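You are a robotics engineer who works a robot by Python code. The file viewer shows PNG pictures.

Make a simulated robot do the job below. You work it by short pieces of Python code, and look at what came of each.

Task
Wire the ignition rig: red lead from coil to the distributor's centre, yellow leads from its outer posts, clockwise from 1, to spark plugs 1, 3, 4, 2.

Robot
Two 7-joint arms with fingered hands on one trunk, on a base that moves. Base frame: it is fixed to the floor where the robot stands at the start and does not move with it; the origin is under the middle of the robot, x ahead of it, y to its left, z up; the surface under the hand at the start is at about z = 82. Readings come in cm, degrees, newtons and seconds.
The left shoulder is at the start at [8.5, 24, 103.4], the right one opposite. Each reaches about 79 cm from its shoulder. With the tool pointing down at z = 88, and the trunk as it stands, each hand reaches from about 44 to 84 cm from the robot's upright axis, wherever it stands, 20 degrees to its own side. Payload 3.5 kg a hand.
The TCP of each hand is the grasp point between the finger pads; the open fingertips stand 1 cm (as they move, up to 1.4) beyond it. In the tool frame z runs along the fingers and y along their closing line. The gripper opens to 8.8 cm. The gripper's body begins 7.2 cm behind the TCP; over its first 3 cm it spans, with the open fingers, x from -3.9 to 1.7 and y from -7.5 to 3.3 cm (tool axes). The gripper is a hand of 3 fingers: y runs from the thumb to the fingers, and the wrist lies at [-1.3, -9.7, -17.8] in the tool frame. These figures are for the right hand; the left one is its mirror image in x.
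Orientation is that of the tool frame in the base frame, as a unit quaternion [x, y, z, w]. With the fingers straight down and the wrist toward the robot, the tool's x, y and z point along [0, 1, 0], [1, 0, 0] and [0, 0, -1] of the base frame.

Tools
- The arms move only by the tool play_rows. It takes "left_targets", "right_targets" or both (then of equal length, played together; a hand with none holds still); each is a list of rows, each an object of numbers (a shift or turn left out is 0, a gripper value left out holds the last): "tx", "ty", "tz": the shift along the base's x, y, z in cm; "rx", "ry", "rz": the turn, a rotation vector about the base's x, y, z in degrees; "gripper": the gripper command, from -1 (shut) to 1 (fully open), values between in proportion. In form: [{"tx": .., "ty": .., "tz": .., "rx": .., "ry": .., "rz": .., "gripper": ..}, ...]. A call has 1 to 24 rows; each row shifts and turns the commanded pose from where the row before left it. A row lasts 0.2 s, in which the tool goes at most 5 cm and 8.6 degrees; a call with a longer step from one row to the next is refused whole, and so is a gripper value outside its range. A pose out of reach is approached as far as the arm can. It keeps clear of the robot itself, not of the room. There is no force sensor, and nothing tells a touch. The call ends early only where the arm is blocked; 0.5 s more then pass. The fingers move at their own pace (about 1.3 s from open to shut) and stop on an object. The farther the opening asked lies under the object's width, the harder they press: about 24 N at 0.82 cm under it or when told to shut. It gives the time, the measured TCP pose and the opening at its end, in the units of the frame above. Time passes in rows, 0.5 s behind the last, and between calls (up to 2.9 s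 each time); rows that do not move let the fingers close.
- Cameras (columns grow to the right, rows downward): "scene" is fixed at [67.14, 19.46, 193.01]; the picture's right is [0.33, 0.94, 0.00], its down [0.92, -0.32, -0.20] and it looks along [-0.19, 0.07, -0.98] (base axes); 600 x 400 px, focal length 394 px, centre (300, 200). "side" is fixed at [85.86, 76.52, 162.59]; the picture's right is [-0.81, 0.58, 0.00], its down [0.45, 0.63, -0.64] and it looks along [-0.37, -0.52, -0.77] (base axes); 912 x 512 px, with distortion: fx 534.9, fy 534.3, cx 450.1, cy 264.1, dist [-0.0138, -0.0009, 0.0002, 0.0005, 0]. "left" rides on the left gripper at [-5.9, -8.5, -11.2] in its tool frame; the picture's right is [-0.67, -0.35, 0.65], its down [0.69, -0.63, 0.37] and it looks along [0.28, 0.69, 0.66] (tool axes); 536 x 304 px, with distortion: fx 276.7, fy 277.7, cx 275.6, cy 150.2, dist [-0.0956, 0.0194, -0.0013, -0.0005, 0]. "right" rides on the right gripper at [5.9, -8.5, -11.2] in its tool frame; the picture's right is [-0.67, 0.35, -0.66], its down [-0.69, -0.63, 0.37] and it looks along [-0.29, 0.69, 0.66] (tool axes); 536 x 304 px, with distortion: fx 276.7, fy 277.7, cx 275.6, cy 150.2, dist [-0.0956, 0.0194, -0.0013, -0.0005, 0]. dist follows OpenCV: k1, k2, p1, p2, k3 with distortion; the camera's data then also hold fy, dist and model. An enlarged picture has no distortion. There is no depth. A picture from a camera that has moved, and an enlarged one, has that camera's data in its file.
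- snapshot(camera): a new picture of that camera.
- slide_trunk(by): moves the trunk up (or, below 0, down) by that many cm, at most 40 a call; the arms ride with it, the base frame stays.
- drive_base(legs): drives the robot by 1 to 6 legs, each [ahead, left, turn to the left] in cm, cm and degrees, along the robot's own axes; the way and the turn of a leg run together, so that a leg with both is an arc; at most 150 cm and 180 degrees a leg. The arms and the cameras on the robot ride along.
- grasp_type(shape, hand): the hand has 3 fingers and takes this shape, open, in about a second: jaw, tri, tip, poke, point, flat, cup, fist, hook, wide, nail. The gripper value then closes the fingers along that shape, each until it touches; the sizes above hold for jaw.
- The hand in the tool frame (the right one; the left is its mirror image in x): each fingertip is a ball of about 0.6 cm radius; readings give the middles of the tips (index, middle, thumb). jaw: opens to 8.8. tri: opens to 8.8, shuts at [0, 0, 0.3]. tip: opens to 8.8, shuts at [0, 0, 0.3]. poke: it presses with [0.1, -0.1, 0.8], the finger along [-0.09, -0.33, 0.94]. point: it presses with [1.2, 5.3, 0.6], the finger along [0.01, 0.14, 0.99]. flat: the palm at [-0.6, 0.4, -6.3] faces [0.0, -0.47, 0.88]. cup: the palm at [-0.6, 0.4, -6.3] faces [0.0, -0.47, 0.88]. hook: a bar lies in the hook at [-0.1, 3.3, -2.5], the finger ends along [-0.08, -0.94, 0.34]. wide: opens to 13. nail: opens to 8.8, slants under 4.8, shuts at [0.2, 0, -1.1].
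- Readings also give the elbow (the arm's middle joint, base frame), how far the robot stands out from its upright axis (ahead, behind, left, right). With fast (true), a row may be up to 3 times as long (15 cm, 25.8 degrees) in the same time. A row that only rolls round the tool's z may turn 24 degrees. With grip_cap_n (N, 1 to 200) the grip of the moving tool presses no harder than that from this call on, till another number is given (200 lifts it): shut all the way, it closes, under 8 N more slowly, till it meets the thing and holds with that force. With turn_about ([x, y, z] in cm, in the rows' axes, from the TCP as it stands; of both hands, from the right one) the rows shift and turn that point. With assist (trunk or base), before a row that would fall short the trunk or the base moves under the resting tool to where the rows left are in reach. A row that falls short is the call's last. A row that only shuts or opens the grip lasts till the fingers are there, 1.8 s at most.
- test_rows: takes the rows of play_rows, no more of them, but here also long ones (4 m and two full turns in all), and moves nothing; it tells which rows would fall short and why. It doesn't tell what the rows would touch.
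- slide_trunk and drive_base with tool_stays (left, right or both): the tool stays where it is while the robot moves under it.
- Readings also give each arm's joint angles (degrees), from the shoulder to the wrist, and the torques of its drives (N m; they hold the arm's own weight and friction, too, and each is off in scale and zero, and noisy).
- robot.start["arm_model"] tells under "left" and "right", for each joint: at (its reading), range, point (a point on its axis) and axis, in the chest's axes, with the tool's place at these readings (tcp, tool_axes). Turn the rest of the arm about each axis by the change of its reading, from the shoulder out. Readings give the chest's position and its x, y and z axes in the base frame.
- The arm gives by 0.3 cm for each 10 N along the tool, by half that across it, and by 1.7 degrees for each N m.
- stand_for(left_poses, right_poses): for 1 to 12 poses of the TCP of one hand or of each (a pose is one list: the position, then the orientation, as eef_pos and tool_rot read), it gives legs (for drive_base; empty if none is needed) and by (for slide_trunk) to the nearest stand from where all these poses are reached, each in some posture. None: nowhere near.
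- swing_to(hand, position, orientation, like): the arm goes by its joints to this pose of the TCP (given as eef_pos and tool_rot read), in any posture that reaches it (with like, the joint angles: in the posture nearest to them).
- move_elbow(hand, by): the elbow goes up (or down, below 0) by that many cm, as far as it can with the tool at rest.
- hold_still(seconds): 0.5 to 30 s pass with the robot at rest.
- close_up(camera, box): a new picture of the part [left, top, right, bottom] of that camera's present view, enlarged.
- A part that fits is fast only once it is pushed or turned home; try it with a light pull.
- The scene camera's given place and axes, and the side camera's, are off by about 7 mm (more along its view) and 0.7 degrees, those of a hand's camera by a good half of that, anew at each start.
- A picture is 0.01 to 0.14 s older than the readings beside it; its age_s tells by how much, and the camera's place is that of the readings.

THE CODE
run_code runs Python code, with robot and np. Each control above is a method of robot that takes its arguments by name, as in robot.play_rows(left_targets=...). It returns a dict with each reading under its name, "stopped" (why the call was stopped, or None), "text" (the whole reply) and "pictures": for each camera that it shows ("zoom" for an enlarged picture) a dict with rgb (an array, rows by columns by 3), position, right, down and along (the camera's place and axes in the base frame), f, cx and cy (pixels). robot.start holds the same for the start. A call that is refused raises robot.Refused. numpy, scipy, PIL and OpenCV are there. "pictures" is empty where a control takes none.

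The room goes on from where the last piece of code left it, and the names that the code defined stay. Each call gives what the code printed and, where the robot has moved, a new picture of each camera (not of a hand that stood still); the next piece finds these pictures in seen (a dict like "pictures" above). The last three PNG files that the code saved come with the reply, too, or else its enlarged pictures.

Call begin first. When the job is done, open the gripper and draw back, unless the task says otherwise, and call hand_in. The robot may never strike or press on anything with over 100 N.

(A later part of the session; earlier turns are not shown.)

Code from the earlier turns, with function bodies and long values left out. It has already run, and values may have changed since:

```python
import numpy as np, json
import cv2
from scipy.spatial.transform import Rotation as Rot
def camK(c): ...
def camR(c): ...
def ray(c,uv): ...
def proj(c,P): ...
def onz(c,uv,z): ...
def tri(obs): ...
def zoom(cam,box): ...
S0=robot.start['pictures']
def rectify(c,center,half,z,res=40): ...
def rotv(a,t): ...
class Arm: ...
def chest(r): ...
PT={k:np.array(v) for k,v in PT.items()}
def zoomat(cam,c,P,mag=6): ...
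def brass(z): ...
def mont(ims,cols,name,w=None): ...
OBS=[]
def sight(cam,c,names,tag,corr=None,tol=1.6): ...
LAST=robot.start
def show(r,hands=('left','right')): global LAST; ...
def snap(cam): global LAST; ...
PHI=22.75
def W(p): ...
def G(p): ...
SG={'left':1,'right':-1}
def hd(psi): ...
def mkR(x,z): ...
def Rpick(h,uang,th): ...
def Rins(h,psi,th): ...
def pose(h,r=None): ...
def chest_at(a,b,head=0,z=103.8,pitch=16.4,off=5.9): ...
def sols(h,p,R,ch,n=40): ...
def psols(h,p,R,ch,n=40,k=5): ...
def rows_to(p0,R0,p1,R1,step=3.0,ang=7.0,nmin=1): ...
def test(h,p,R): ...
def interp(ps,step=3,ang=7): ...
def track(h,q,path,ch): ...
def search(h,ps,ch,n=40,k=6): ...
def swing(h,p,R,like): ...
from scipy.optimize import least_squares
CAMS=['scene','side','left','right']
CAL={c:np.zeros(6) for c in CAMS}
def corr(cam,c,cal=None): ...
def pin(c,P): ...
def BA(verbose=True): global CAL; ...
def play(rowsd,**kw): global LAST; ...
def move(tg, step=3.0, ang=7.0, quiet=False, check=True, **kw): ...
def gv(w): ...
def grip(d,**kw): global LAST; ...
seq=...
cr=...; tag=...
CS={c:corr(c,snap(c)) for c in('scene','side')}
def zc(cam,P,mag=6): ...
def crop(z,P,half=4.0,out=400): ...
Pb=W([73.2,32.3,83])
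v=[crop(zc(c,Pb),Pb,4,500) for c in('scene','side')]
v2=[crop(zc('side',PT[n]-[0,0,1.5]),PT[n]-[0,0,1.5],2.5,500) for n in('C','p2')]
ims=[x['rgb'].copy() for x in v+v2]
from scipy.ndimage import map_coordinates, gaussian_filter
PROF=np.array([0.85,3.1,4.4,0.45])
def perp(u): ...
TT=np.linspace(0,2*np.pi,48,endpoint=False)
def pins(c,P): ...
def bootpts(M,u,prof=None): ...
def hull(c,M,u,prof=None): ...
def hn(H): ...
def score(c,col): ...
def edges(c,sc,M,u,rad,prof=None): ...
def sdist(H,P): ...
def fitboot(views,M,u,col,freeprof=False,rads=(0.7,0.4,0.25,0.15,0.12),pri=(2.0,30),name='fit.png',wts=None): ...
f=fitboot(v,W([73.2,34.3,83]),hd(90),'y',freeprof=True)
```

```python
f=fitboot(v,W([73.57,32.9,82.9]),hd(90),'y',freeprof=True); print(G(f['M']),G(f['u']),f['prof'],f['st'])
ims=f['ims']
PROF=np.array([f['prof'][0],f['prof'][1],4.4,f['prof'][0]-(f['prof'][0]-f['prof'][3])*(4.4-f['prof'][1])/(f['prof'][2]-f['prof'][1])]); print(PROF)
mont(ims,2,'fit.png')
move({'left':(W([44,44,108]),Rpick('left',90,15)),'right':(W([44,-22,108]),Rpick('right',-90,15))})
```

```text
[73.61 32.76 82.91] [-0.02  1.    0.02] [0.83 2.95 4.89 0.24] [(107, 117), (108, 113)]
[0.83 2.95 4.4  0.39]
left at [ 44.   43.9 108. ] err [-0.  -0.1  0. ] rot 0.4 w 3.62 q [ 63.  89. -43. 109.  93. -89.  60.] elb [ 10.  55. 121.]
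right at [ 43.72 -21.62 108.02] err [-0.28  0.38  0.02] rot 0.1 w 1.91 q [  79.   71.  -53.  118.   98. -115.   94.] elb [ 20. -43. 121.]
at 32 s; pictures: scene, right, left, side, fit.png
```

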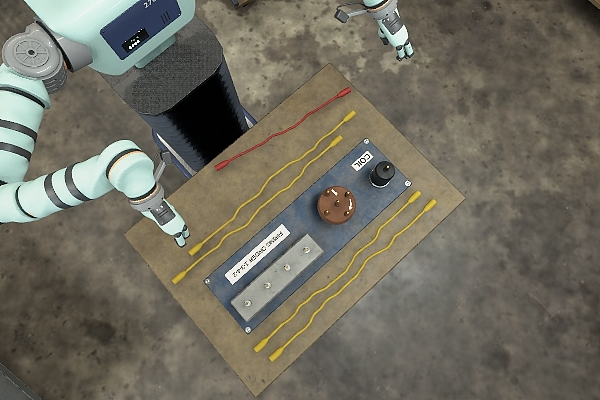

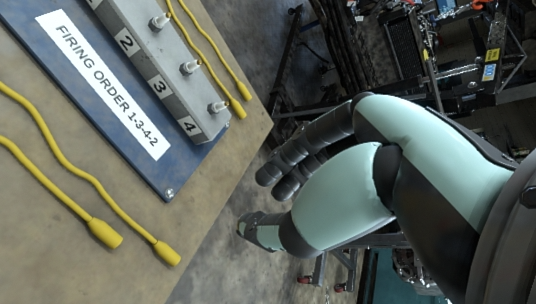

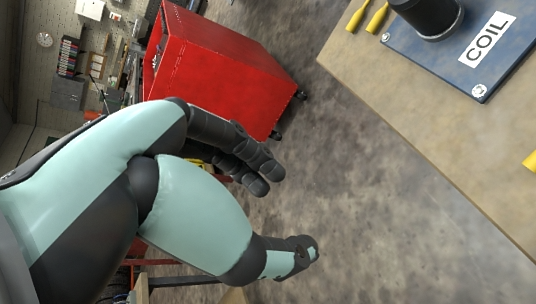

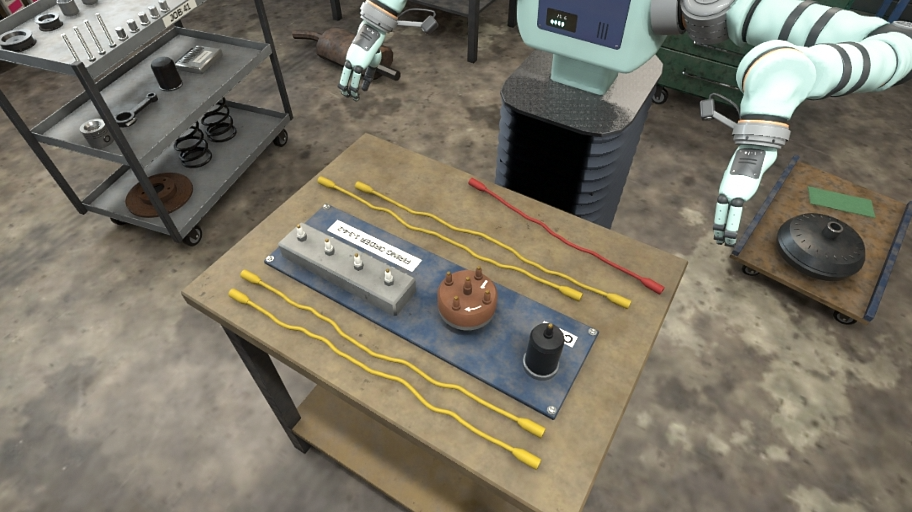

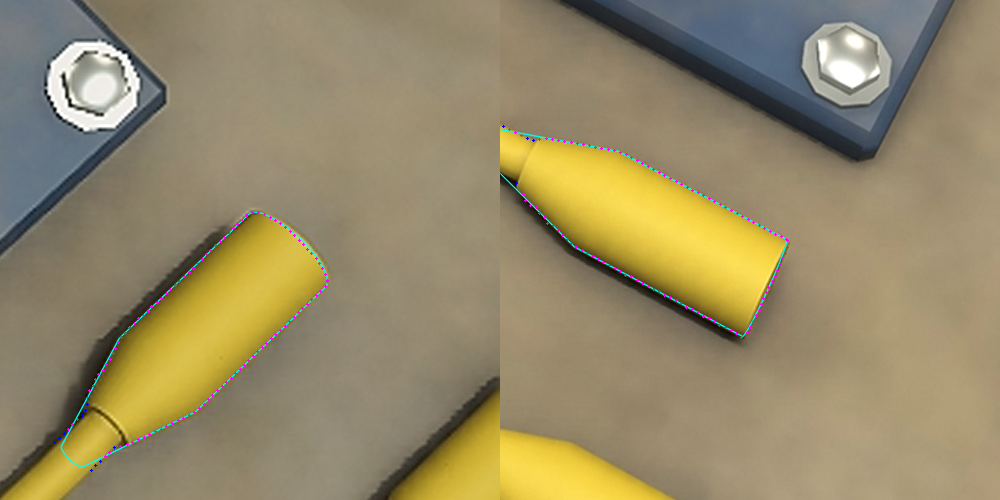

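```python
PROF=np.array([0.84,3.0,4.2,0.45])
def measure(M,u,col,cams=('scene','side'),half=3.6,out=300,name='fit.png',**kw):
    C=np.array(M)-2*np.array(u); views=[]
    for cam in cams:
        z=zc(cam,C,6 if cam in CS else 2); views.append(crop(z,C,half,out))
    f=fitboot(views,M,u,col,name=name,**kw); f['views']=views; return f
ends={'RL':((351,89),90,'r'),'RR':((216,168),-90,'r'),'Y1L':((355,113),90,'y'),'Y1R':((190,254),-90,'y'),'Y2L':((341,137),90,'y'),'Y2R':((174,282),-90,'y'),
'Y3L':((419,193),90,'y'),'Y3R':((256,350),-90,'y'),'Y4L':((435,201),90,'y'),'Y4R':((272,359),-90,'y')}
BT={};ims=[]
for n,(uv,a,col) in ends.items():
    f=measure(onz(CS['scene'],uv,82.85),hd(a),col,out=200,name=None,rads=(1.0,0.7,0.4,0.25,0.15,0.12)); BT[n]=f; ims+=f['ims']
    print(n,G(f['M']),G(f['u']),f['st'])
mont(ims,8,'fit.png')
```

```text
RL [37.37 39.95 83.16] [0.18 0.98 0.03] [(82, 92), (87, 105)]
RR [29.43 -5.67 82.95] [-0.2  -0.98 -0.06] [(87, 102), (55, 95)]
Y1L [43.55 35.86 83.01] [0.01 1.   0.01] [(82, 98), (106, 107)]
Y1R [ 43.51 -26.45  82.86] [-0.01 -1.   -0.02] [(102, 104), (70, 96)]
Y2L [46.58 27.65 83.01] [0.01 1.   0.02] [(84, 102), (93, 104)]
Y2R [ 46.52 -34.63  82.83] [-0.01 -1.   -0.03] [(105, 106), (61, 96)]
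Y3L [73.6  32.79 82.88] [-0.02  1.    0.  ] [(93, 102), (105, 105)]
Y3R [ 74.85 -29.52  82.76] [ 0.02 -1.   -0.03] [(98, 105), (74, 96)]
Y4L [78.29 34.27 82.85] [-0.01  1.    0.01] [(101, 103), (106, 106)]
Y4R [ 79.29 -28.04  82.76] [ 0.01 -1.   -0.02] [(103, 105), (87, 96)]
at 32 s; pictures: fit.png
```

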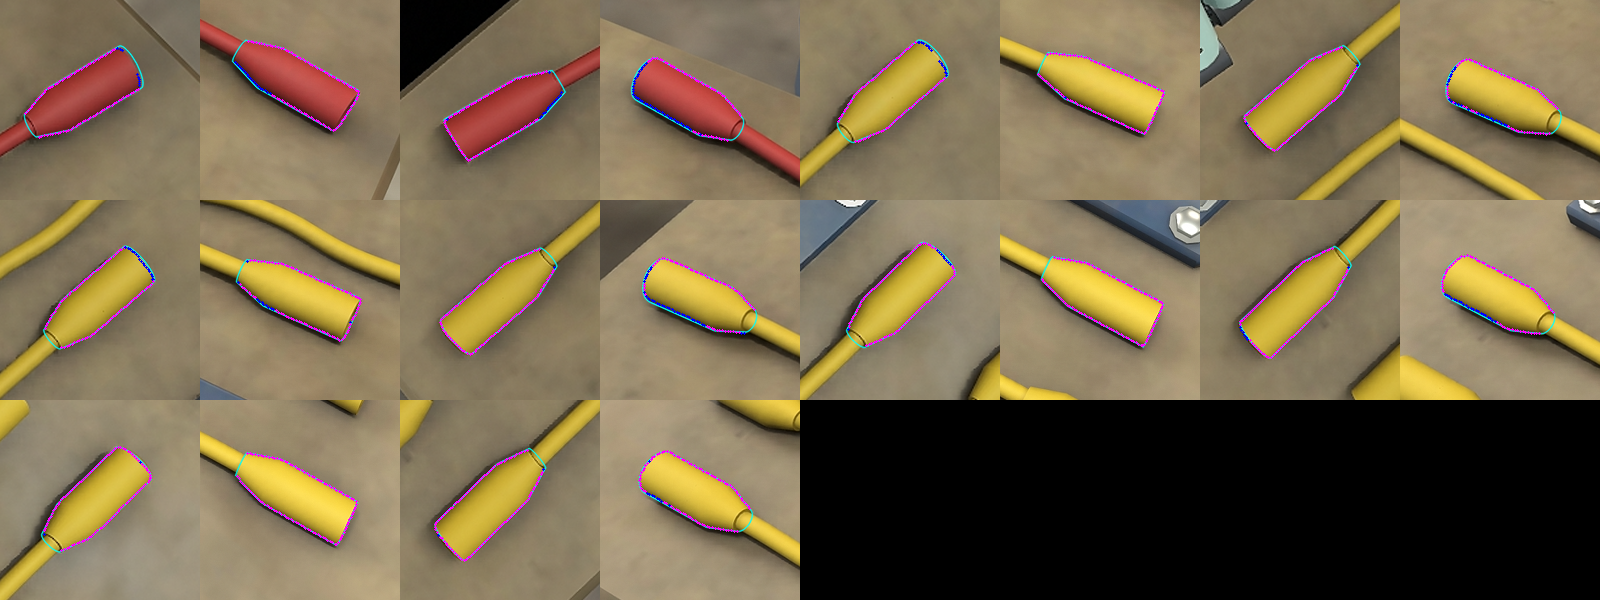

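```python
RAW={c:{a:b for a,b in S0[c].items() if a not in('rgb','dist','fy')} for c in('scene','side')}
FLAT=[]
for n,f in BT.items():
    C=f['M']-1.5*f['u']; FLAT.append((n,{c:pin(corr(c,RAW[c]),C)[0] for c in RAW}))
def BA2():
    global CAL
    names=list(PT); tags=sorted({(o['cam'],o['tag']) for o in OBS if o['cam'] in('left','right')})
    def unpack(x):
        cal={c:x[6*i:6*i+6] for i,c in enumerate(CAMS)}; k=24
        P={n:x[k+3*i:k+3*i+3] for i,n in enumerate(names)}; k+=3*len(names)
        T={t:x[k+6*i:k+6*i+6] for i,t in enumerate(tags)}
        return cal,P,T
    def res(x):
        cal,P,T=unpack(x);out=[];cc={}
        for o in OBS:
            c=corr(o['cam'],o['c'],cal)
            if (o['cam'],o['tag']) in T: c=corr('t',c,{'t':T[(o['cam'],o['tag'])]})
            uv,d=pin(c,P[o['n']]); out+=list((uv-o['uv'])*d/c['f']/0.015)
        fc={c:corr(c,RAW[c],cal) for c in RAW}
        zs=np.array([tri([(fc[c],uv[c]) for c in RAW])[0][2] for n,uv in FLAT]); out+=list((zs-zs.mean())/0.04)
        for c in CAMS:
            s=1 if c in('scene','side') else 0.55
            out+=list(cal[c]/np.array([.6,.6,1.0,.6,.6,.6])/s)
        for t in tags: out+=list(T[t]/np.array([.04,.04,.04,.06,.06,.06]))
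        res.zs=zs
        return np.array(out)
    x0=np.r_[np.concatenate([CAL[c] for c in CAMS]),np.concatenate([PT[n] for n in names]),np.zeros(6*len(tags))]
    s=least_squares(res,x0,loss='soft_l1',f_scale=2.0,max_nfev=15); res(s.x)
    cal,P,T=unpack(s.x); CAL={c:cal[c].copy() for c in CAMS}
    for n in names: PT[n]=P[n].copy(); print(n,G(PT[n]))
    print(CAL,res.zs)
BA2()
CS={c:corr(c,snap(c)) for c in('scene','side')}
for n,(uv,a,col) in ends.items():
    f=measure(BT[n]['M'],BT[n]['u'],col,out=200,name=None); BT[n]=f; print(n,G(f['M']),G(f['u']))
def base_ab(r=None):
    x,y,h=(r or LAST)['robot x, y, heading']; g=G([x,y,0]); return np.array([g[0],g[1],h-PHI])
def goto(a,b,head=0,**kw):
    global LAST
    c=base_ab(); d=Rot.from_euler('z',-c[2],degrees=True).apply([a-c[0],b-c[1],0]); dh=(head-c[2]+180)%360-180
    legs=[]
    if np.hypot(d[0],d[1])>0.3: legs.append([float(d[0]),float(d[1]),0.0])
    if abs(dh)>1.5: legs.append([0.,0.,float(dh)])
    r=robot.drive_base(legs=legs,**kw); LAST=r; print('base',base_ab(),'stopped',r['stopped']); return r
goto(-9,16)
```

```text
A [57.4  11.79 92.72]
B [61.1  15.47 92.7 ]
C [64.8  11.78 92.69]
D [61.1   8.09 92.7 ]
ctr [61.1  11.77 93.69]
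coil [63.1  27.28 94.7 ]
p1 [64.58 -2.22 90.5 ]
p2 [64.58 -9.   90.5 ]
p3 [ 64.58 -15.79  90.5 ]
p4 [ 64.58 -22.59  90.51]
{'scene': array([-0.33,  0.21,  0.21,  0.35,  0.17, -0.11]), 'side': array([ 0.29, -0.02,  0.09,  0.09, -0.08, -0.3 ]), 'left': array([ 0.02, -0.1 ,  0.63, -0.28, -0.29, -0.25]), 'right': array([-0.01,  0.07,  0.02,  0.05, -0.17, -0.07])} [82.99 82.93 82.91 82.9  82.91 82.91 82.92 82.93 82.9  82.92]
RL [37.25 39.97 82.8 ] [ 0.16  0.99 -0.01]
RR [29.41 -5.67 82.8 ] [-0.2  -0.98 -0.05]
Y1L [43.52 35.85 82.81] [ 0.  1. -0.]
Y1R [ 43.52 -26.44  82.83] [-0.02 -1.   -0.02]
Y2L [46.57 27.64 82.86] [0.01 1.   0.01]
Y2R [ 46.53 -34.61  82.83] [-0.01 -1.   -0.02]
Y3L [73.63 32.76 82.85] [-0.02  1.   -0.01]
Y3R [ 74.84 -29.56  82.84] [ 0.01 -1.   -0.02]
Y4L [78.32 34.25 82.85] [-0.02  1.   -0.01]
Y4R [ 79.28 -28.07  82.86] [ 0.01 -1.   -0.  ]
base [-8.98 16.05  0.95] stopped None
at 34 s; pictures: scene, right, left, side, 216_zoom.png, 217_zoom.png, 218_zoom.png
```

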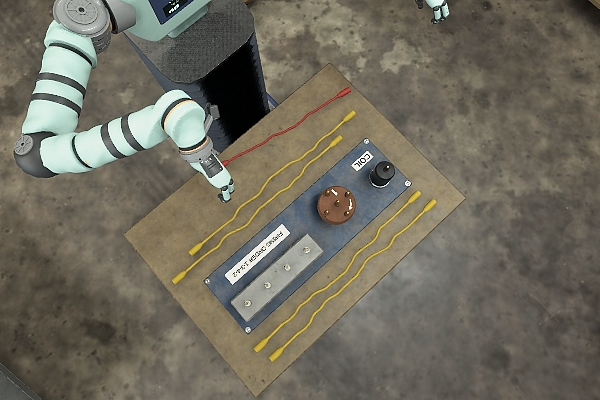

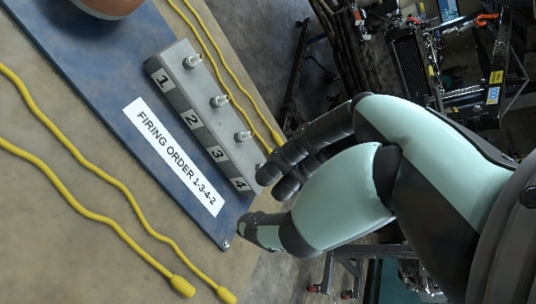

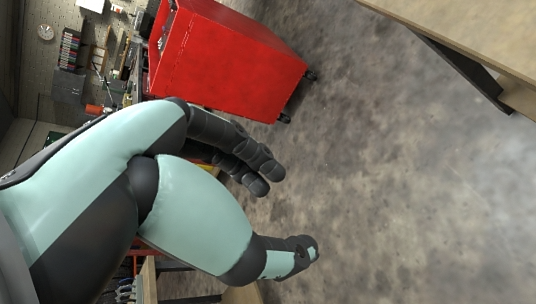

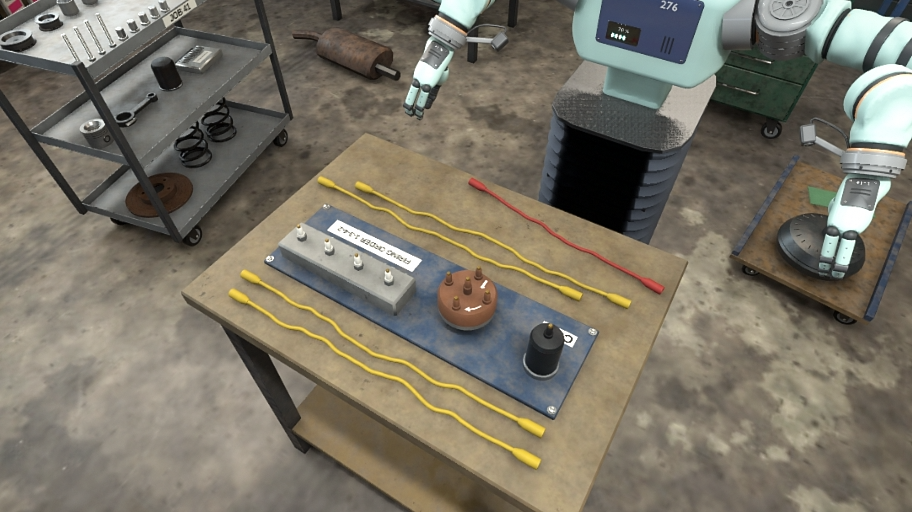

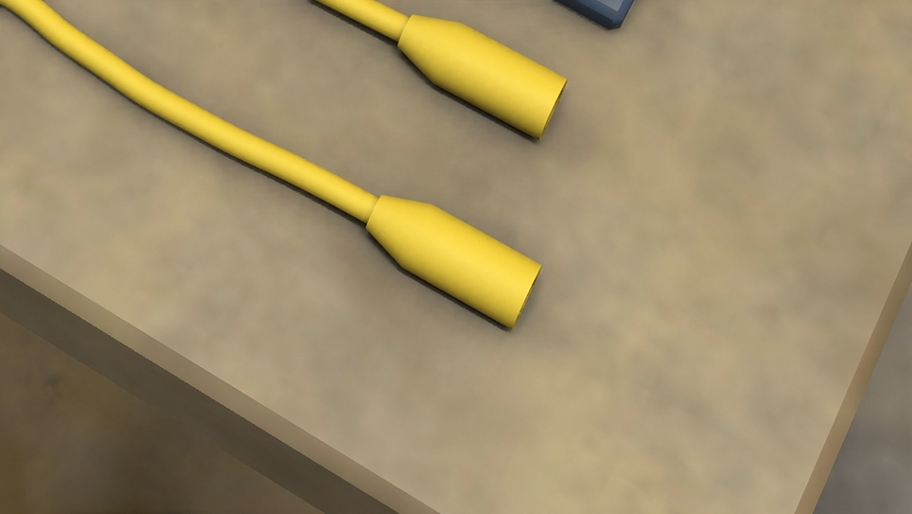

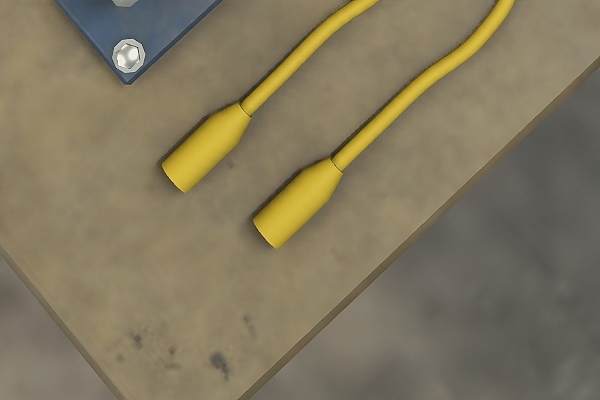

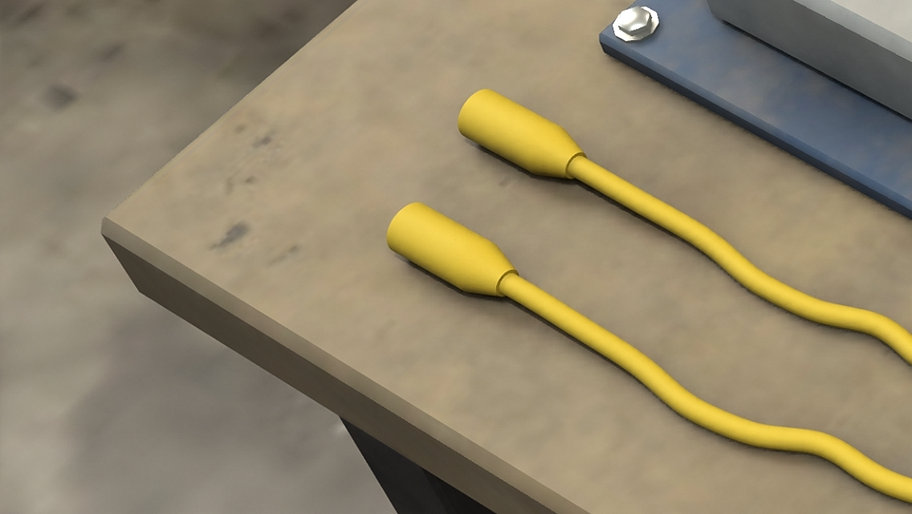

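```python
def pickpose(h,f,th=20,s0=1.95,n0=0.25,z=82.85):
    u=G(f['u']); ang=np.degrees(np.arctan2(u[1],u[0])); uu=hd(ang)
    C=f['M']-1.5*f['u']; p=C+uu*(1.5-s0); p[2]=z+n0
    return p,Rpick(h,ang,th)
UP=np.array([0,0,1.])
PK={'left':pickpose('left',BT['RL']),'right':pickpose('right',BT['RR'])}
grip({'left':3.6,'right':3.6})
move({h:(PK[h][0]+12*UP,PK[h][1]) for h in PK})
move({h:(PK[h][0]+3*UP,PK[h][1]) for h in PK},step=2)
def look(h,P=None,half=5,out=400,name='m.png',cams=None,marks=()):
    p,R=pose(h); P=p if P is None else P; ims=[]
    for cam in cams or('scene','side',h):
        z=crop(zc(cam,P,6 if cam in CS else 1.5),P,half,out); im=z['rgb'].copy()
        for m in marks:
            uv,d=pin(z,m); cv2.drawMarker(im,(int(uv[0]),int(uv[1])),(255,0,255),cv2.MARKER_CROSS,8)
        ims.append(im)
    if name: mont(ims,len(ims),name)
    return ims
mont(look('left',PK['left'][0]+UP,name=None,marks=[PK['left'][0]-0.25*UP])+look('right',PK['right'][0]+UP,name=None,marks=[PK['right'][0]-0.25*UP]),3,'m.png')
```

```text
left w 3.62 [[-0.48, 2.41, 0.33], [0.91, 2.41, 0.34], [-0.02, -2.46, 0.16]]
right w 3.59 [[0.5, 2.4, 0.41], [-0.86, 2.4, 0.31], [0.04, -2.45, 0.15]]
left at [36.87 38.31 94.91] err [-0.06  0.26 -0.19] rot 0.2 w 3.62 q [  63.   64.  -60.  130.   75. -112.   96.] elb [ 17.  62. 112.]
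right at [30.09 -3.81 95.17] err [ 0.29 -0.05  0.07] rot 0.4 w 3.59 q [  84.   60.  -84.  140.  103. -138.  154.] elb [ 23. -25. 119.]
left at [37.02 37.81 86.28] err [ 0.09 -0.23  0.18] rot 0.3 w 3.62 q [  54.   58.  -65.  124.   57. -104.   94.] elb [ 16.  61. 107.]
right at [29.75 -3.63 86.04] err [-0.05  0.13 -0.06] rot 0.4 w 3.59 q [  70.   54.  -88.  133.   84. -134.  151.] elb [ 22. -25. 111.]
at 39 s; pictures: scene, right, left, side, m.png
```

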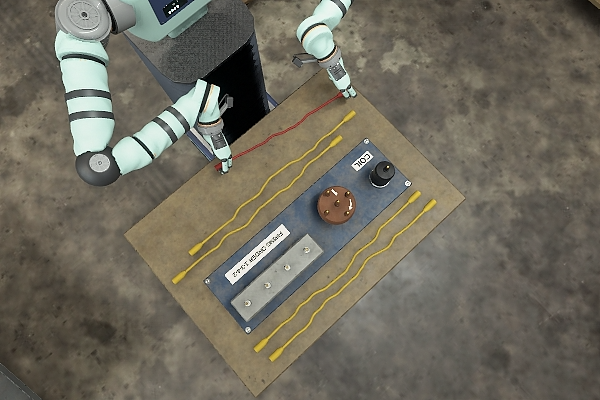

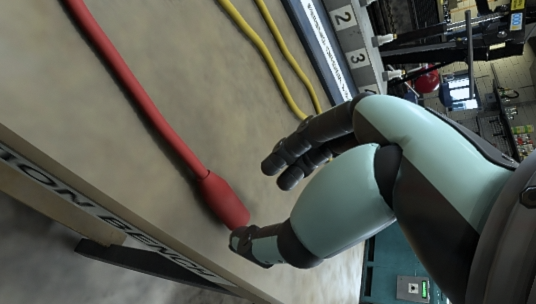

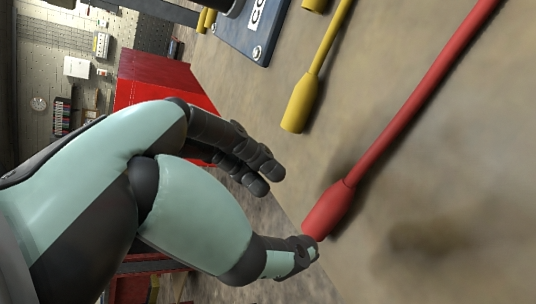

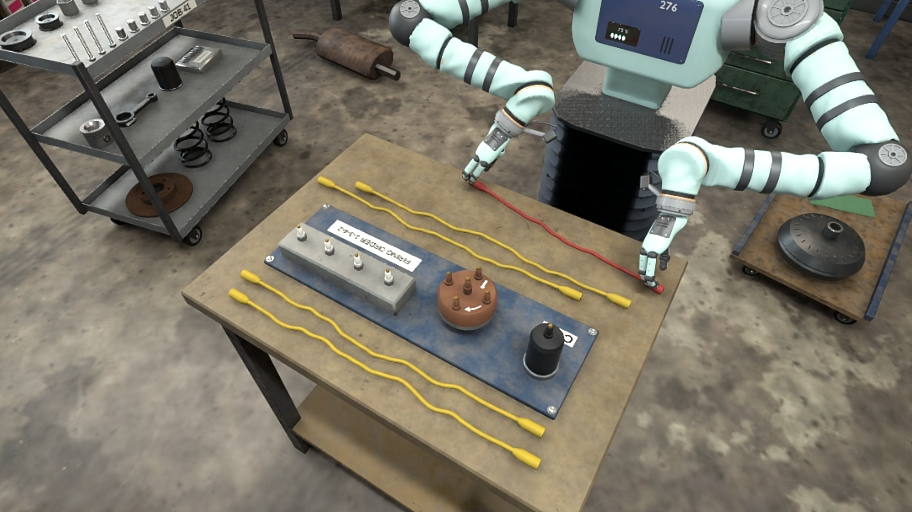

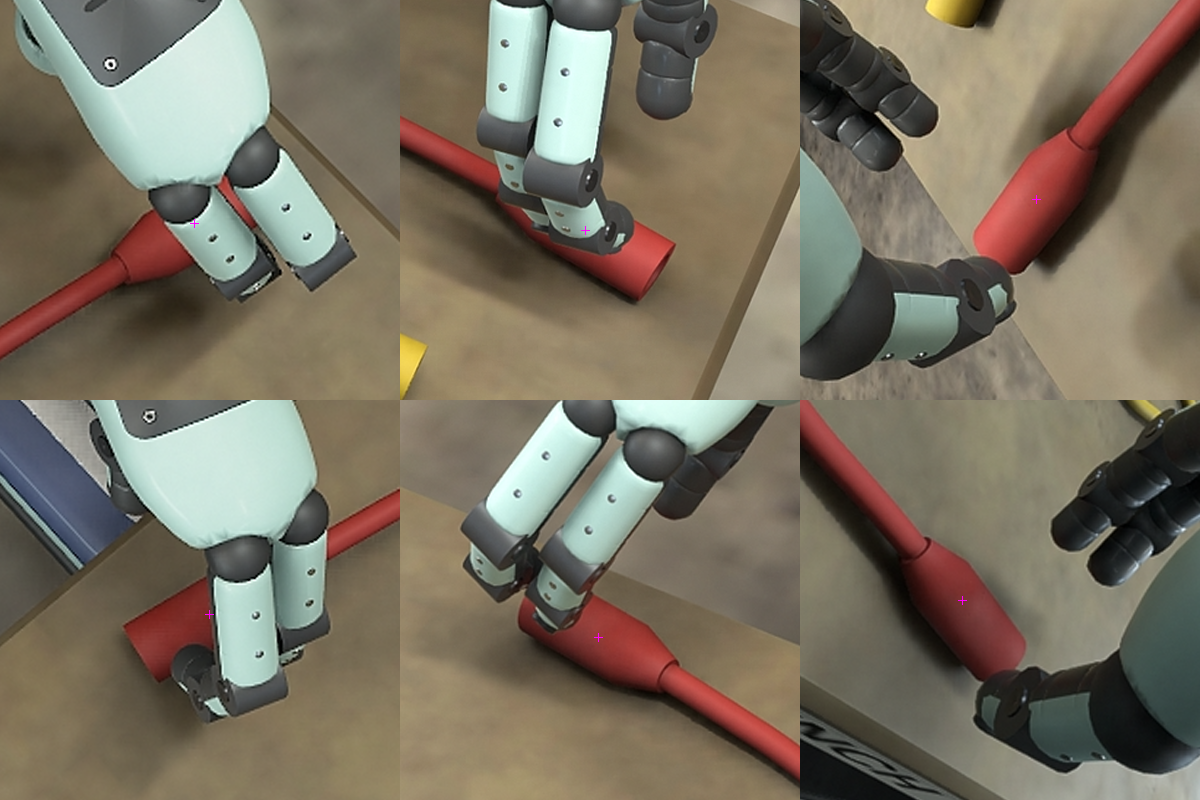

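```python
r=robot.hold_still(seconds=0.5); LAST=r
for h in PK: print(h,G(pose(h)[0]-PK[h][0]))
move({h:(PK[h][0]+1*UP,PK[h][1]) for h in PK},step=0.7)
r=robot.hold_still(seconds=0.5); LAST=r
for h in PK: print(h,G(pose(h)[0]-PK[h][0]))
move({h:(PK[h][0]+0.05*UP,PK[h][1]) for h in PK},step=0.4)
r=robot.hold_still(seconds=0.5); LAST=r
for h in PK: print(h,G(pose(h)[0]-PK[h][0]),r[h+'_fingertips'])
mont(look('left',PK['left'][0]+UP,name=None,marks=[PK['left'][0]-0.25*UP])+look('right',PK['right'][0]+UP,name=None,marks=[PK['right'][0]-0.25*UP]),3,'m.png')
```

```text
left [-0.02 -0.31  3.07]
right [-0.12  0.05  3.05]
left at [36.96 38.16 84.22] err [0.03 0.12 0.12] rot 0.5 w 3.62 q [  51.   57.  -67.  122.   51. -101.   93.] elb [ 16.  61. 106.]
right at [29.81 -3.69 83.79] err [ 0.01  0.07 -0.31] rot 0.4 w 3.59 q [  66.   52.  -88.  129.   78. -133.  150.] elb [ 22. -25. 109.]
left [0.   0.11 1.13]
right [0.   0.08 0.72]
left at [36.87 37.88 83.15] err [-0.07 -0.17  0.  ] rot 0.4 w 3.67 q [ 50.  56. -67. 120.  49. -99.  93.] elb [ 15.  61. 106.]
right at [29.78 -3.81 83.33] err [-0.02 -0.05  0.18] rot 0.3 w 3.59 q [  65.   52.  -88.  129.   76. -132.  148.] elb [ 21. -24. 109.]
left [-0.07 -0.14  0.05] [[-0.48, 2.41, 0.33], [0.91, 2.41, 0.34], [-0.02, -2.46, 0.16]]
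right [-0.01 -0.06  0.22] [[0.45, 2.4, 0.41], [-0.86, 2.4, 0.31], [0.04, -2.45, 0.15]]
at 43 s; pictures: scene, right, left, side, m.png
```

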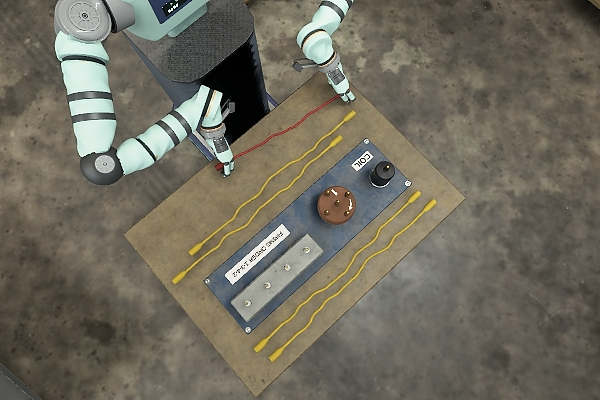

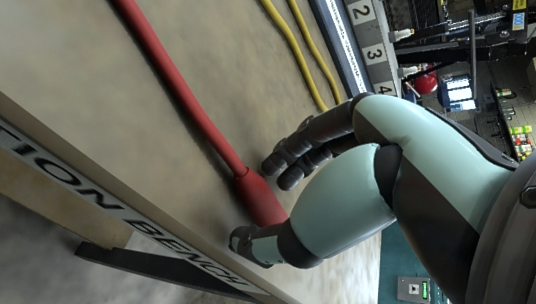

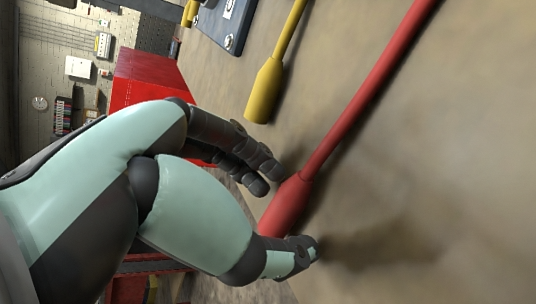

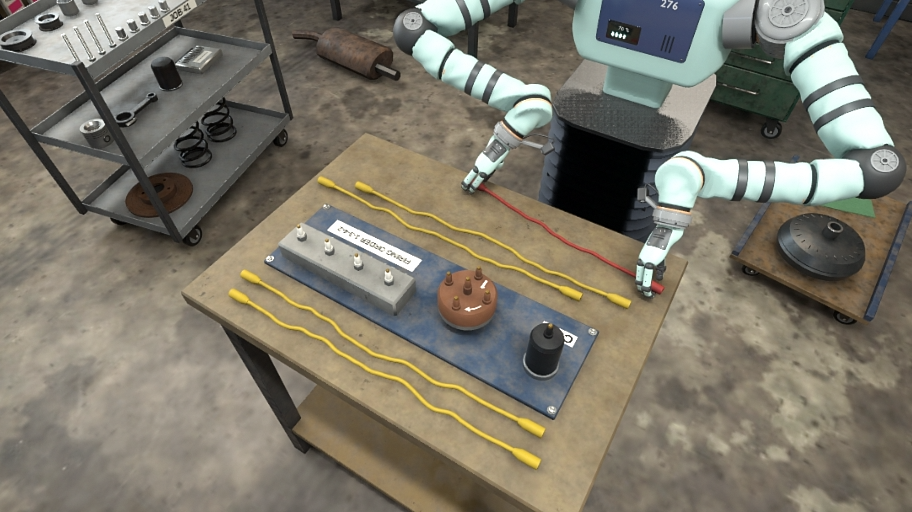

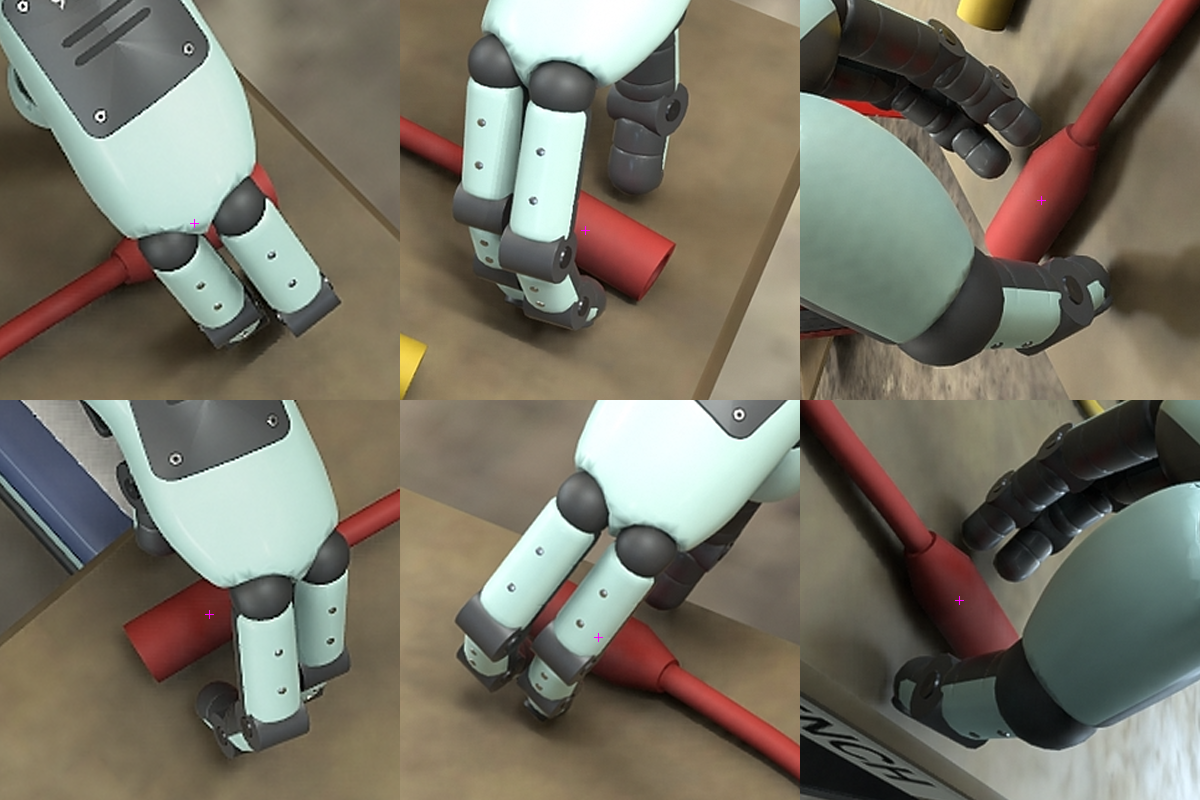

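```python
def camoff(h,r,c):
    p,R=pose(h,r); return R.T@(c['position']-p), (R.T@camR(c).T).T
for h in PK:
    print(h,*camoff(h,robot.start,S0[h])); print(h,*camoff(h,LAST,snap(h)))
def nudge(h,d,n=1,**kw):
    d=np.array(d,float)/n; return play({h:[dict(tx=float(d[0]),ty=float(d[1]),tz=float(d[2]))]*n},**kw)
r=nudge('right',[0,0,-0.18]); print(G(pose('right')[0]-PK['right'][0]))
r=grip({'left':2.4,'right':2.4})
r=grip({'left':0,'right':0})
r=robot.hold_still(seconds=0.5); LAST=r
for h in PK: print(h,G(pose(h)[0]-PK[h][0]),r[h+'_gripper_width'],r[h+'_fingertips'])
mont(look('left',PK['left'][0]+UP,name=None,marks=[PK['left'][0]-0.25*UP])+look('right',PK['right'][0]+UP,name=None,marks=[PK['right'][0]-0.25*UP]),3,'m.png')
```

```text
left [ -5.86  -8.51 -11.26] [[-0.67 -0.35  0.65]
 [ 0.69 -0.63  0.37]
 [ 0.28  0.69  0.66]]
left [ -5.93  -8.58 -11.23] [[-0.67 -0.35  0.66]
 [ 0.69 -0.63  0.37]
 [ 0.29  0.7   0.66]]
right [  5.94  -8.7  -11.4 ] [[-0.67  0.35 -0.66]
 [-0.69 -0.63  0.36]
 [-0.29  0.69  0.66]]
right [  5.91  -8.52 -11.18] [[-0.67  0.35 -0.66]
 [-0.69 -0.63  0.36]
 [-0.28  0.7   0.66]]
[ 0.03 -0.07 -0.02]
left w 2.41 [[-0.49, 1.55, 0.27], [0.88, 1.96, 0.35], [-0.01, -2.04, 0.18]]
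right w 2.33 [[0.48, 1.64, 0.3], [-0.96, 1.74, 0.32], [-0.05, -1.91, 0.3]]
left w 1.22 [[-0.58, 1.18, 0.25], [0.93, 1.08, 0.28], [0.08, -1.02, 0.24]]
right w 1.18 [[0.4, 1.19, 0.3], [-0.91, 1.22, 0.28], [-0.01, -1.15, 0.22]]
left [-0.1  -0.09  0.15] 0.97 [[-0.61, 1.14, 0.25], [0.93, 1.08, 0.28], [0.02, -1.22, 0.12]]
right [0.01 0.02 0.05] 0.99 [[1.04, 0.66, 0.23], [-0.88, 1.44, 0.37], [-0.36, -1.08, 0.16]]
at 46 s; pictures: scene, right, left, side, m.png
```

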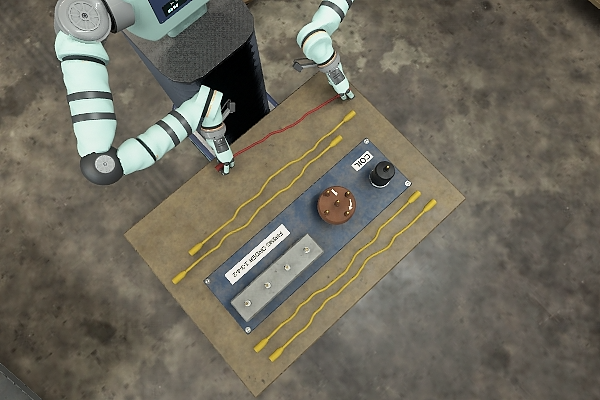

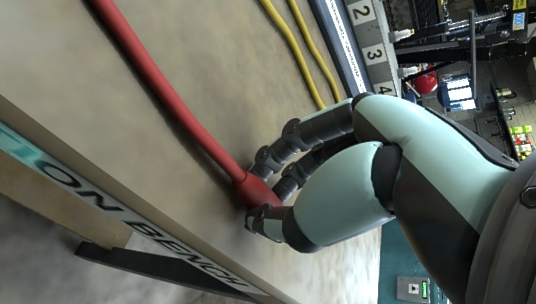

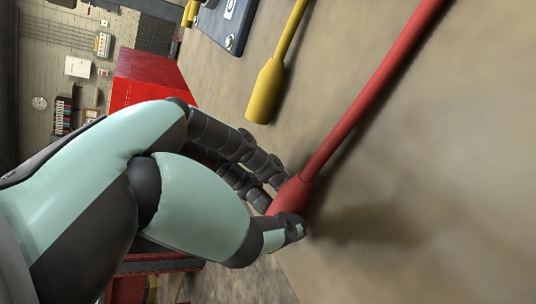

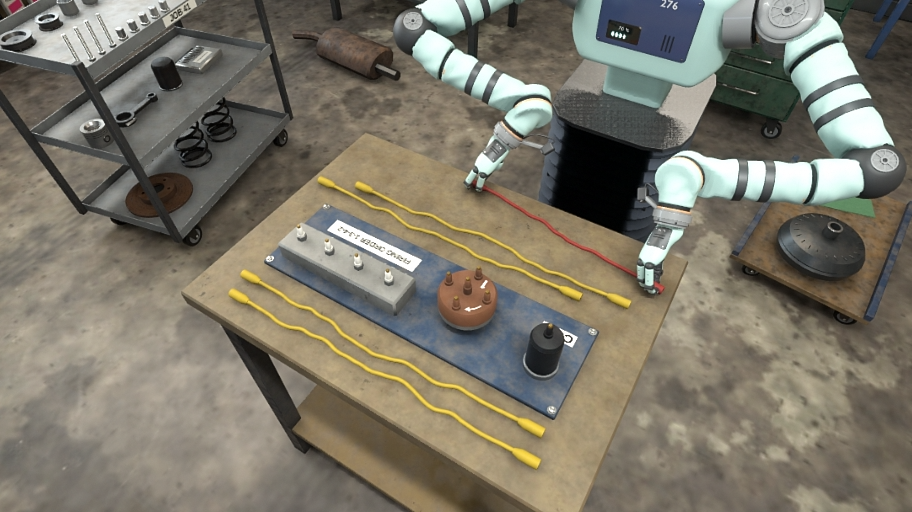

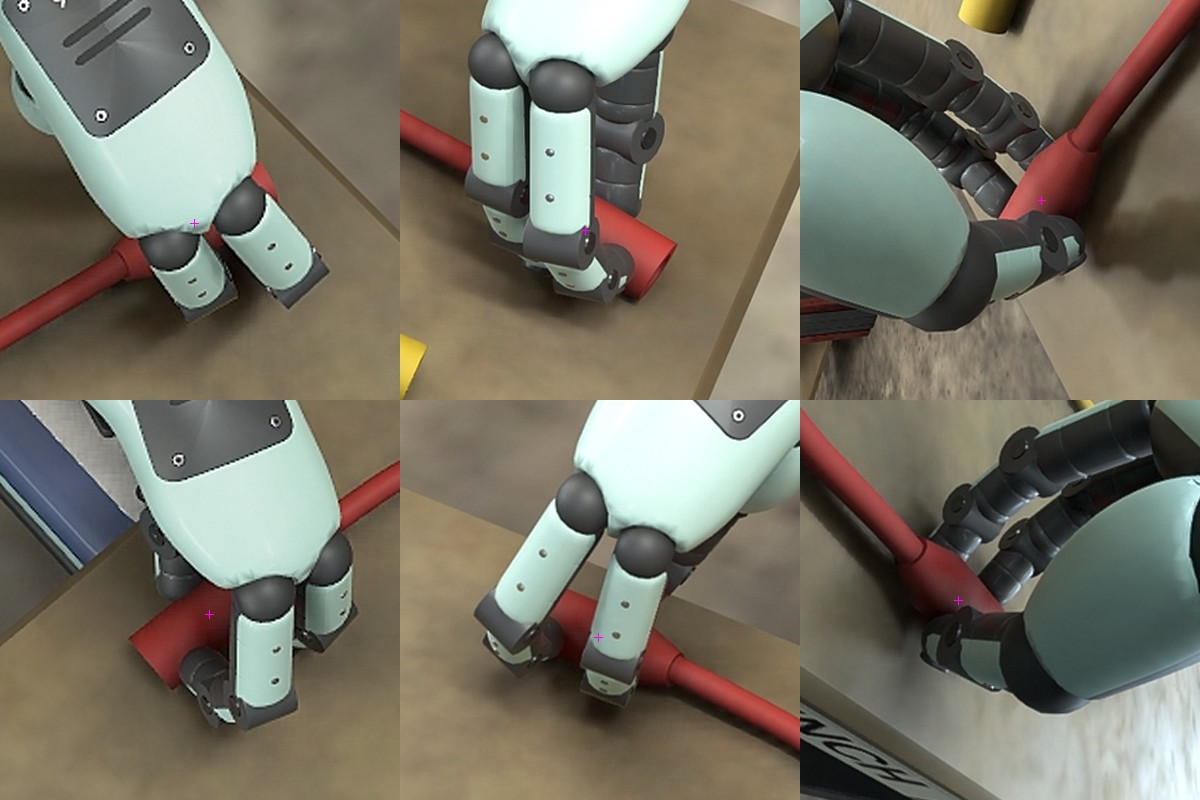

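```python
r=robot.hold_still(seconds=1.5); LAST=r
for h in PK: print(h,r[h+'_gripper_width'],r[h+'_fingertips'])
r=grip({'right':3.6})
r=nudge('right',[0,0,3],2)
print(r['left_gripper_width'],r['left_fingertips'])
f=measure(BT['RR']['M'],BT['RR']['u'],'r',cams=('scene','side','right')); print(G(f['M']),G(f['u']),f['st']); BT['RR']=f
ims=f['ims']
f=measure(BT['RL']['M'],BT['RL']['u'],'r',cams=('scene','side','left')); print(G(f['M']),G(f['u']),f['st'])
mont(ims+f['ims'],3,'fit.png')
# nominal camera offsets from averaged readings
OFFS={h:[camoff(h,robot.start,S0[h])] for h in SG}
for h in SG: OFFS[h].append(camoff(h,LAST,snap(h)))
print(robot.snapshot(camera='left').keys())
```

```text
left 0.97 [[-0.61, 1.14, 0.25], [0.93, 1.08, 0.28], [0.02, -1.22, 0.12]]
right 0.89 [[0.13, 1.08, 0.34], [-0.93, 1.01, 0.13], [0.31, -1.0, 0.17]]
right w 3.67 [[0.49, 2.4, 0.33], [-0.97, 2.41, 0.32], [0.0, -2.58, 0.27]]
0.98 [[-0.48, 1.04, 0.26], [0.93, 1.08, 0.28], [0.02, -1.22, 0.12]]
[29.49 -5.75 82.95] [-0.22 -0.98  0.05] [(18, 40), (56, 76), (46, 84)]
[37.21 39.93 82.85] [0.17 0.99 0.01] [(21, 26), (46, 46), (32, 42)]
dict_keys(['stopped', 'text', 'taken', 'pictures'])
at 51 s; pictures: scene, right, side, fit.png
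```

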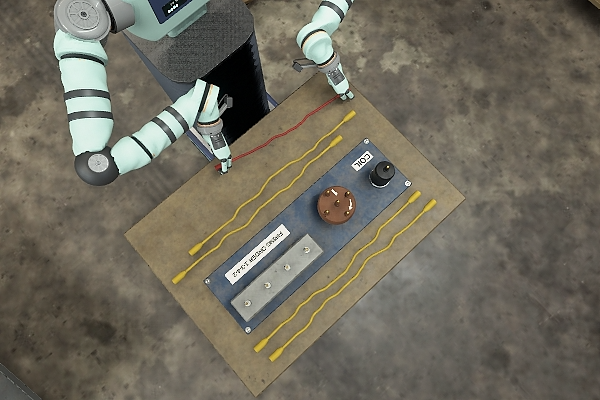

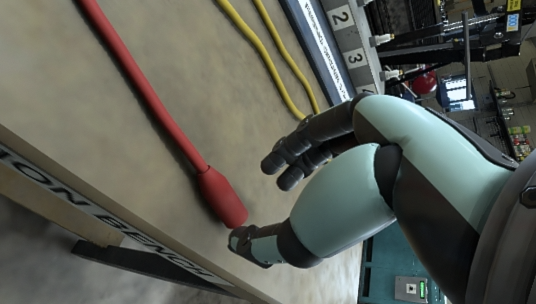

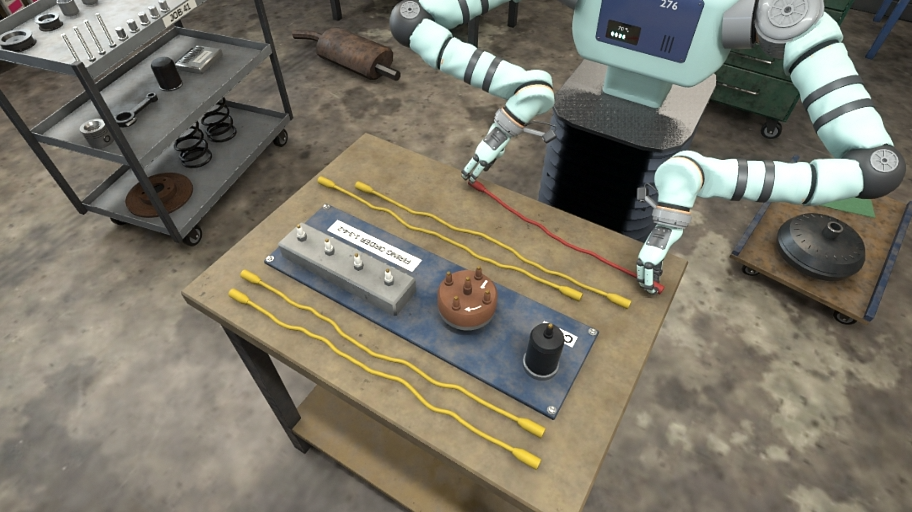

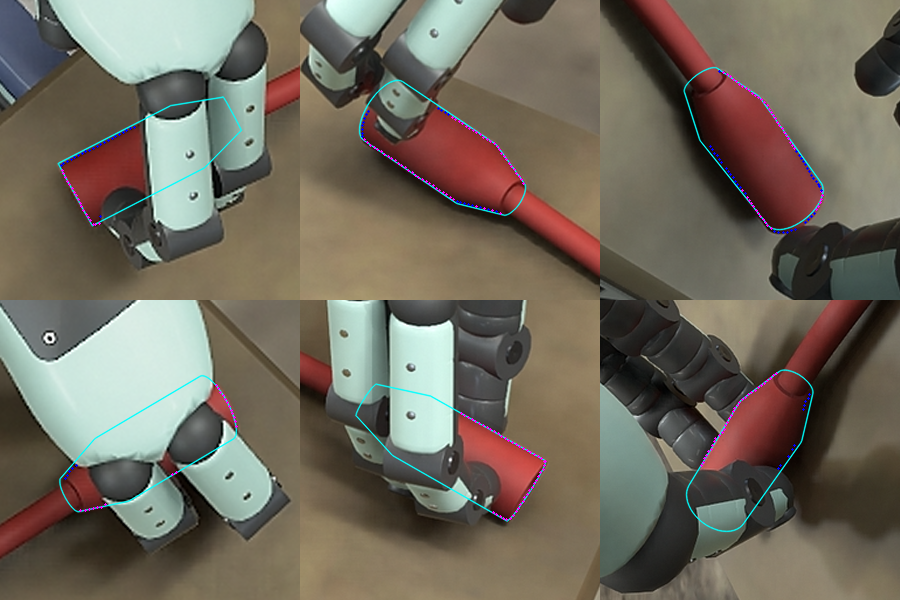

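```python
MIR=np.diag([-1,1,1.])
Rs=[o[1] for o in OFFS['right']]+[np.diag([1,1,1.])@np.diag([-1,1,1])@o[1]@MIR for o in OFFS['left']]
print(Rs[0],Rs[-1])
Rc=Rot.from_matrix(np.array(Rs)).mean().as_matrix()
COFF={'right':(np.array([5.9,-8.53,-11.22]),Rc),'left':(np.array([-5.9,-8.53,-11.22]),np.diag([-1,1,1])@Rc@MIR)}
rawpose=pose
def campose(h,c):
    R=Rot.from_matrix(camR(c).T@COFF[h][1]).as_matrix(); return np.array(c['position'])-R@COFF[h][0],R
_pc={}
def pose(h,r=None):
    r=r or LAST; key=(h,r['time_s'])
    if key not in _pc:
        c=r['pictures'].get(h) if r.get('pictures') else None
        _pc[key]=campose(h,c if c is not None else snap(h))
    return _pc[key][0].copy(),_pc[key][1].copy()
for h in SG:
    a,b=pose(h),rawpose(h); print(h,a[0]-b[0],Rot.from_matrix(a[1]@b[1].T).as_rotvec(degrees=True))
BT['RR']['u']=W([-0.21,-0.98,0]); BT['RR']['M']=W([29.47,-5.72,82.85])
PK['right']=pickpose('right',BT['RR'],s0=1.7)
move({'right':(PK['right'][0]+UP,PK['right'][1])},step=1)
move({'right':PK['right']},step=0.4)
r=grip({'right':2.4})
r=grip({'right':0})
for k in range(5):
    r=robot.hold_still(seconds=0.5); LAST=r
    print(r['right_gripper_width'],r['right_fingertips'],r['left_gripper_width'],r['left_fingertips'])
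f=measure(BT['RR']['M'],BT['RR']['u'],'r',cams=('scene','side','right')); print(G(f['M']),G(f['u']),f['st'])
```

```text
[[-0.67  0.35 -0.66]
 [-0.69 -0.63  0.36]
 [-0.29  0.69  0.66]] [[-0.67  0.35 -0.66]
 [-0.69 -0.63  0.36]
 [-0.29  0.69  0.66]]
left [-0.13 -0.04 -0.03] [ 0.04  0.08 -0.07]
right [-0.14 -0.18  0.02] [-0.    0.03 -0.11]
right at [29.89 -3.94 83.91] err [ 0.07  0.12 -0.19] rot 0.1 w 3.65 q [  66.   53.  -87.  129.   78. -133.  149.] elb [ 21. -25. 109.]
right at [29.82 -3.98 83.27] err [-0.01  0.08  0.17] rot 0.3 w 3.65 q [  65.   52.  -88.  128.   76. -132.  148.] elb [ 21. -25. 109.]
right w 2.28 [[0.51, 1.55, 0.18], [-0.85, 1.77, 0.35], [0.02, -1.58, 0.26]]
right w 0.97 [[1.16, 0.5, 0.24], [-1.1, 1.29, 0.48], [-0.32, -1.15, 0.24]]
1.07 [[0.51, 0.71, 0.23], [-0.94, 1.11, 0.24], [0.03, -1.14, 0.23]] 1.02 [[-0.51, 1.13, 0.32], [0.77, 1.21, 0.22], [0.13, -1.21, 0.2]]
1.06 [[0.51, 0.71, 0.23], [-0.94, 1.11, 0.24], [0.03, -1.14, 0.23]] 1.01 [[-0.51, 1.13, 0.32], [0.77, 1.21, 0.22], [0.15, -1.19, 0.23]]
1.06 [[0.51, 0.71, 0.23], [-0.94, 1.11, 0.24], [0.03, -1.14, 0.23]] 1.01 [[-0.51, 1.13, 0.32], [0.77, 1.21, 0.22], [0.15, -1.19, 0.23]]
1.06 [[0.51, 0.71, 0.23], [-0.94, 1.11, 0.24], [0.03, -1.14, 0.23]] 1.04 [[-0.51, 1.13, 0.32], [0.85, 1.1, 0.32], [0.06, -1.11, 0.2]]
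1.06 [[0.51, 0.71, 0.23], [-0.94, 1.11, 0.24], [0.03, -1.14, 0.23]] 1.04 [[-0.51, 1.13, 0.32], [0.85, 1.1, 0.32], [-0.2, -1.04, 0.26]]
[29.41 -5.82 82.65] [-0.26 -0.96 -0.01] [(32, 43), (14, 31), (25, 28)]
at 58 s; pictures: scene, right, side, fit.png
```

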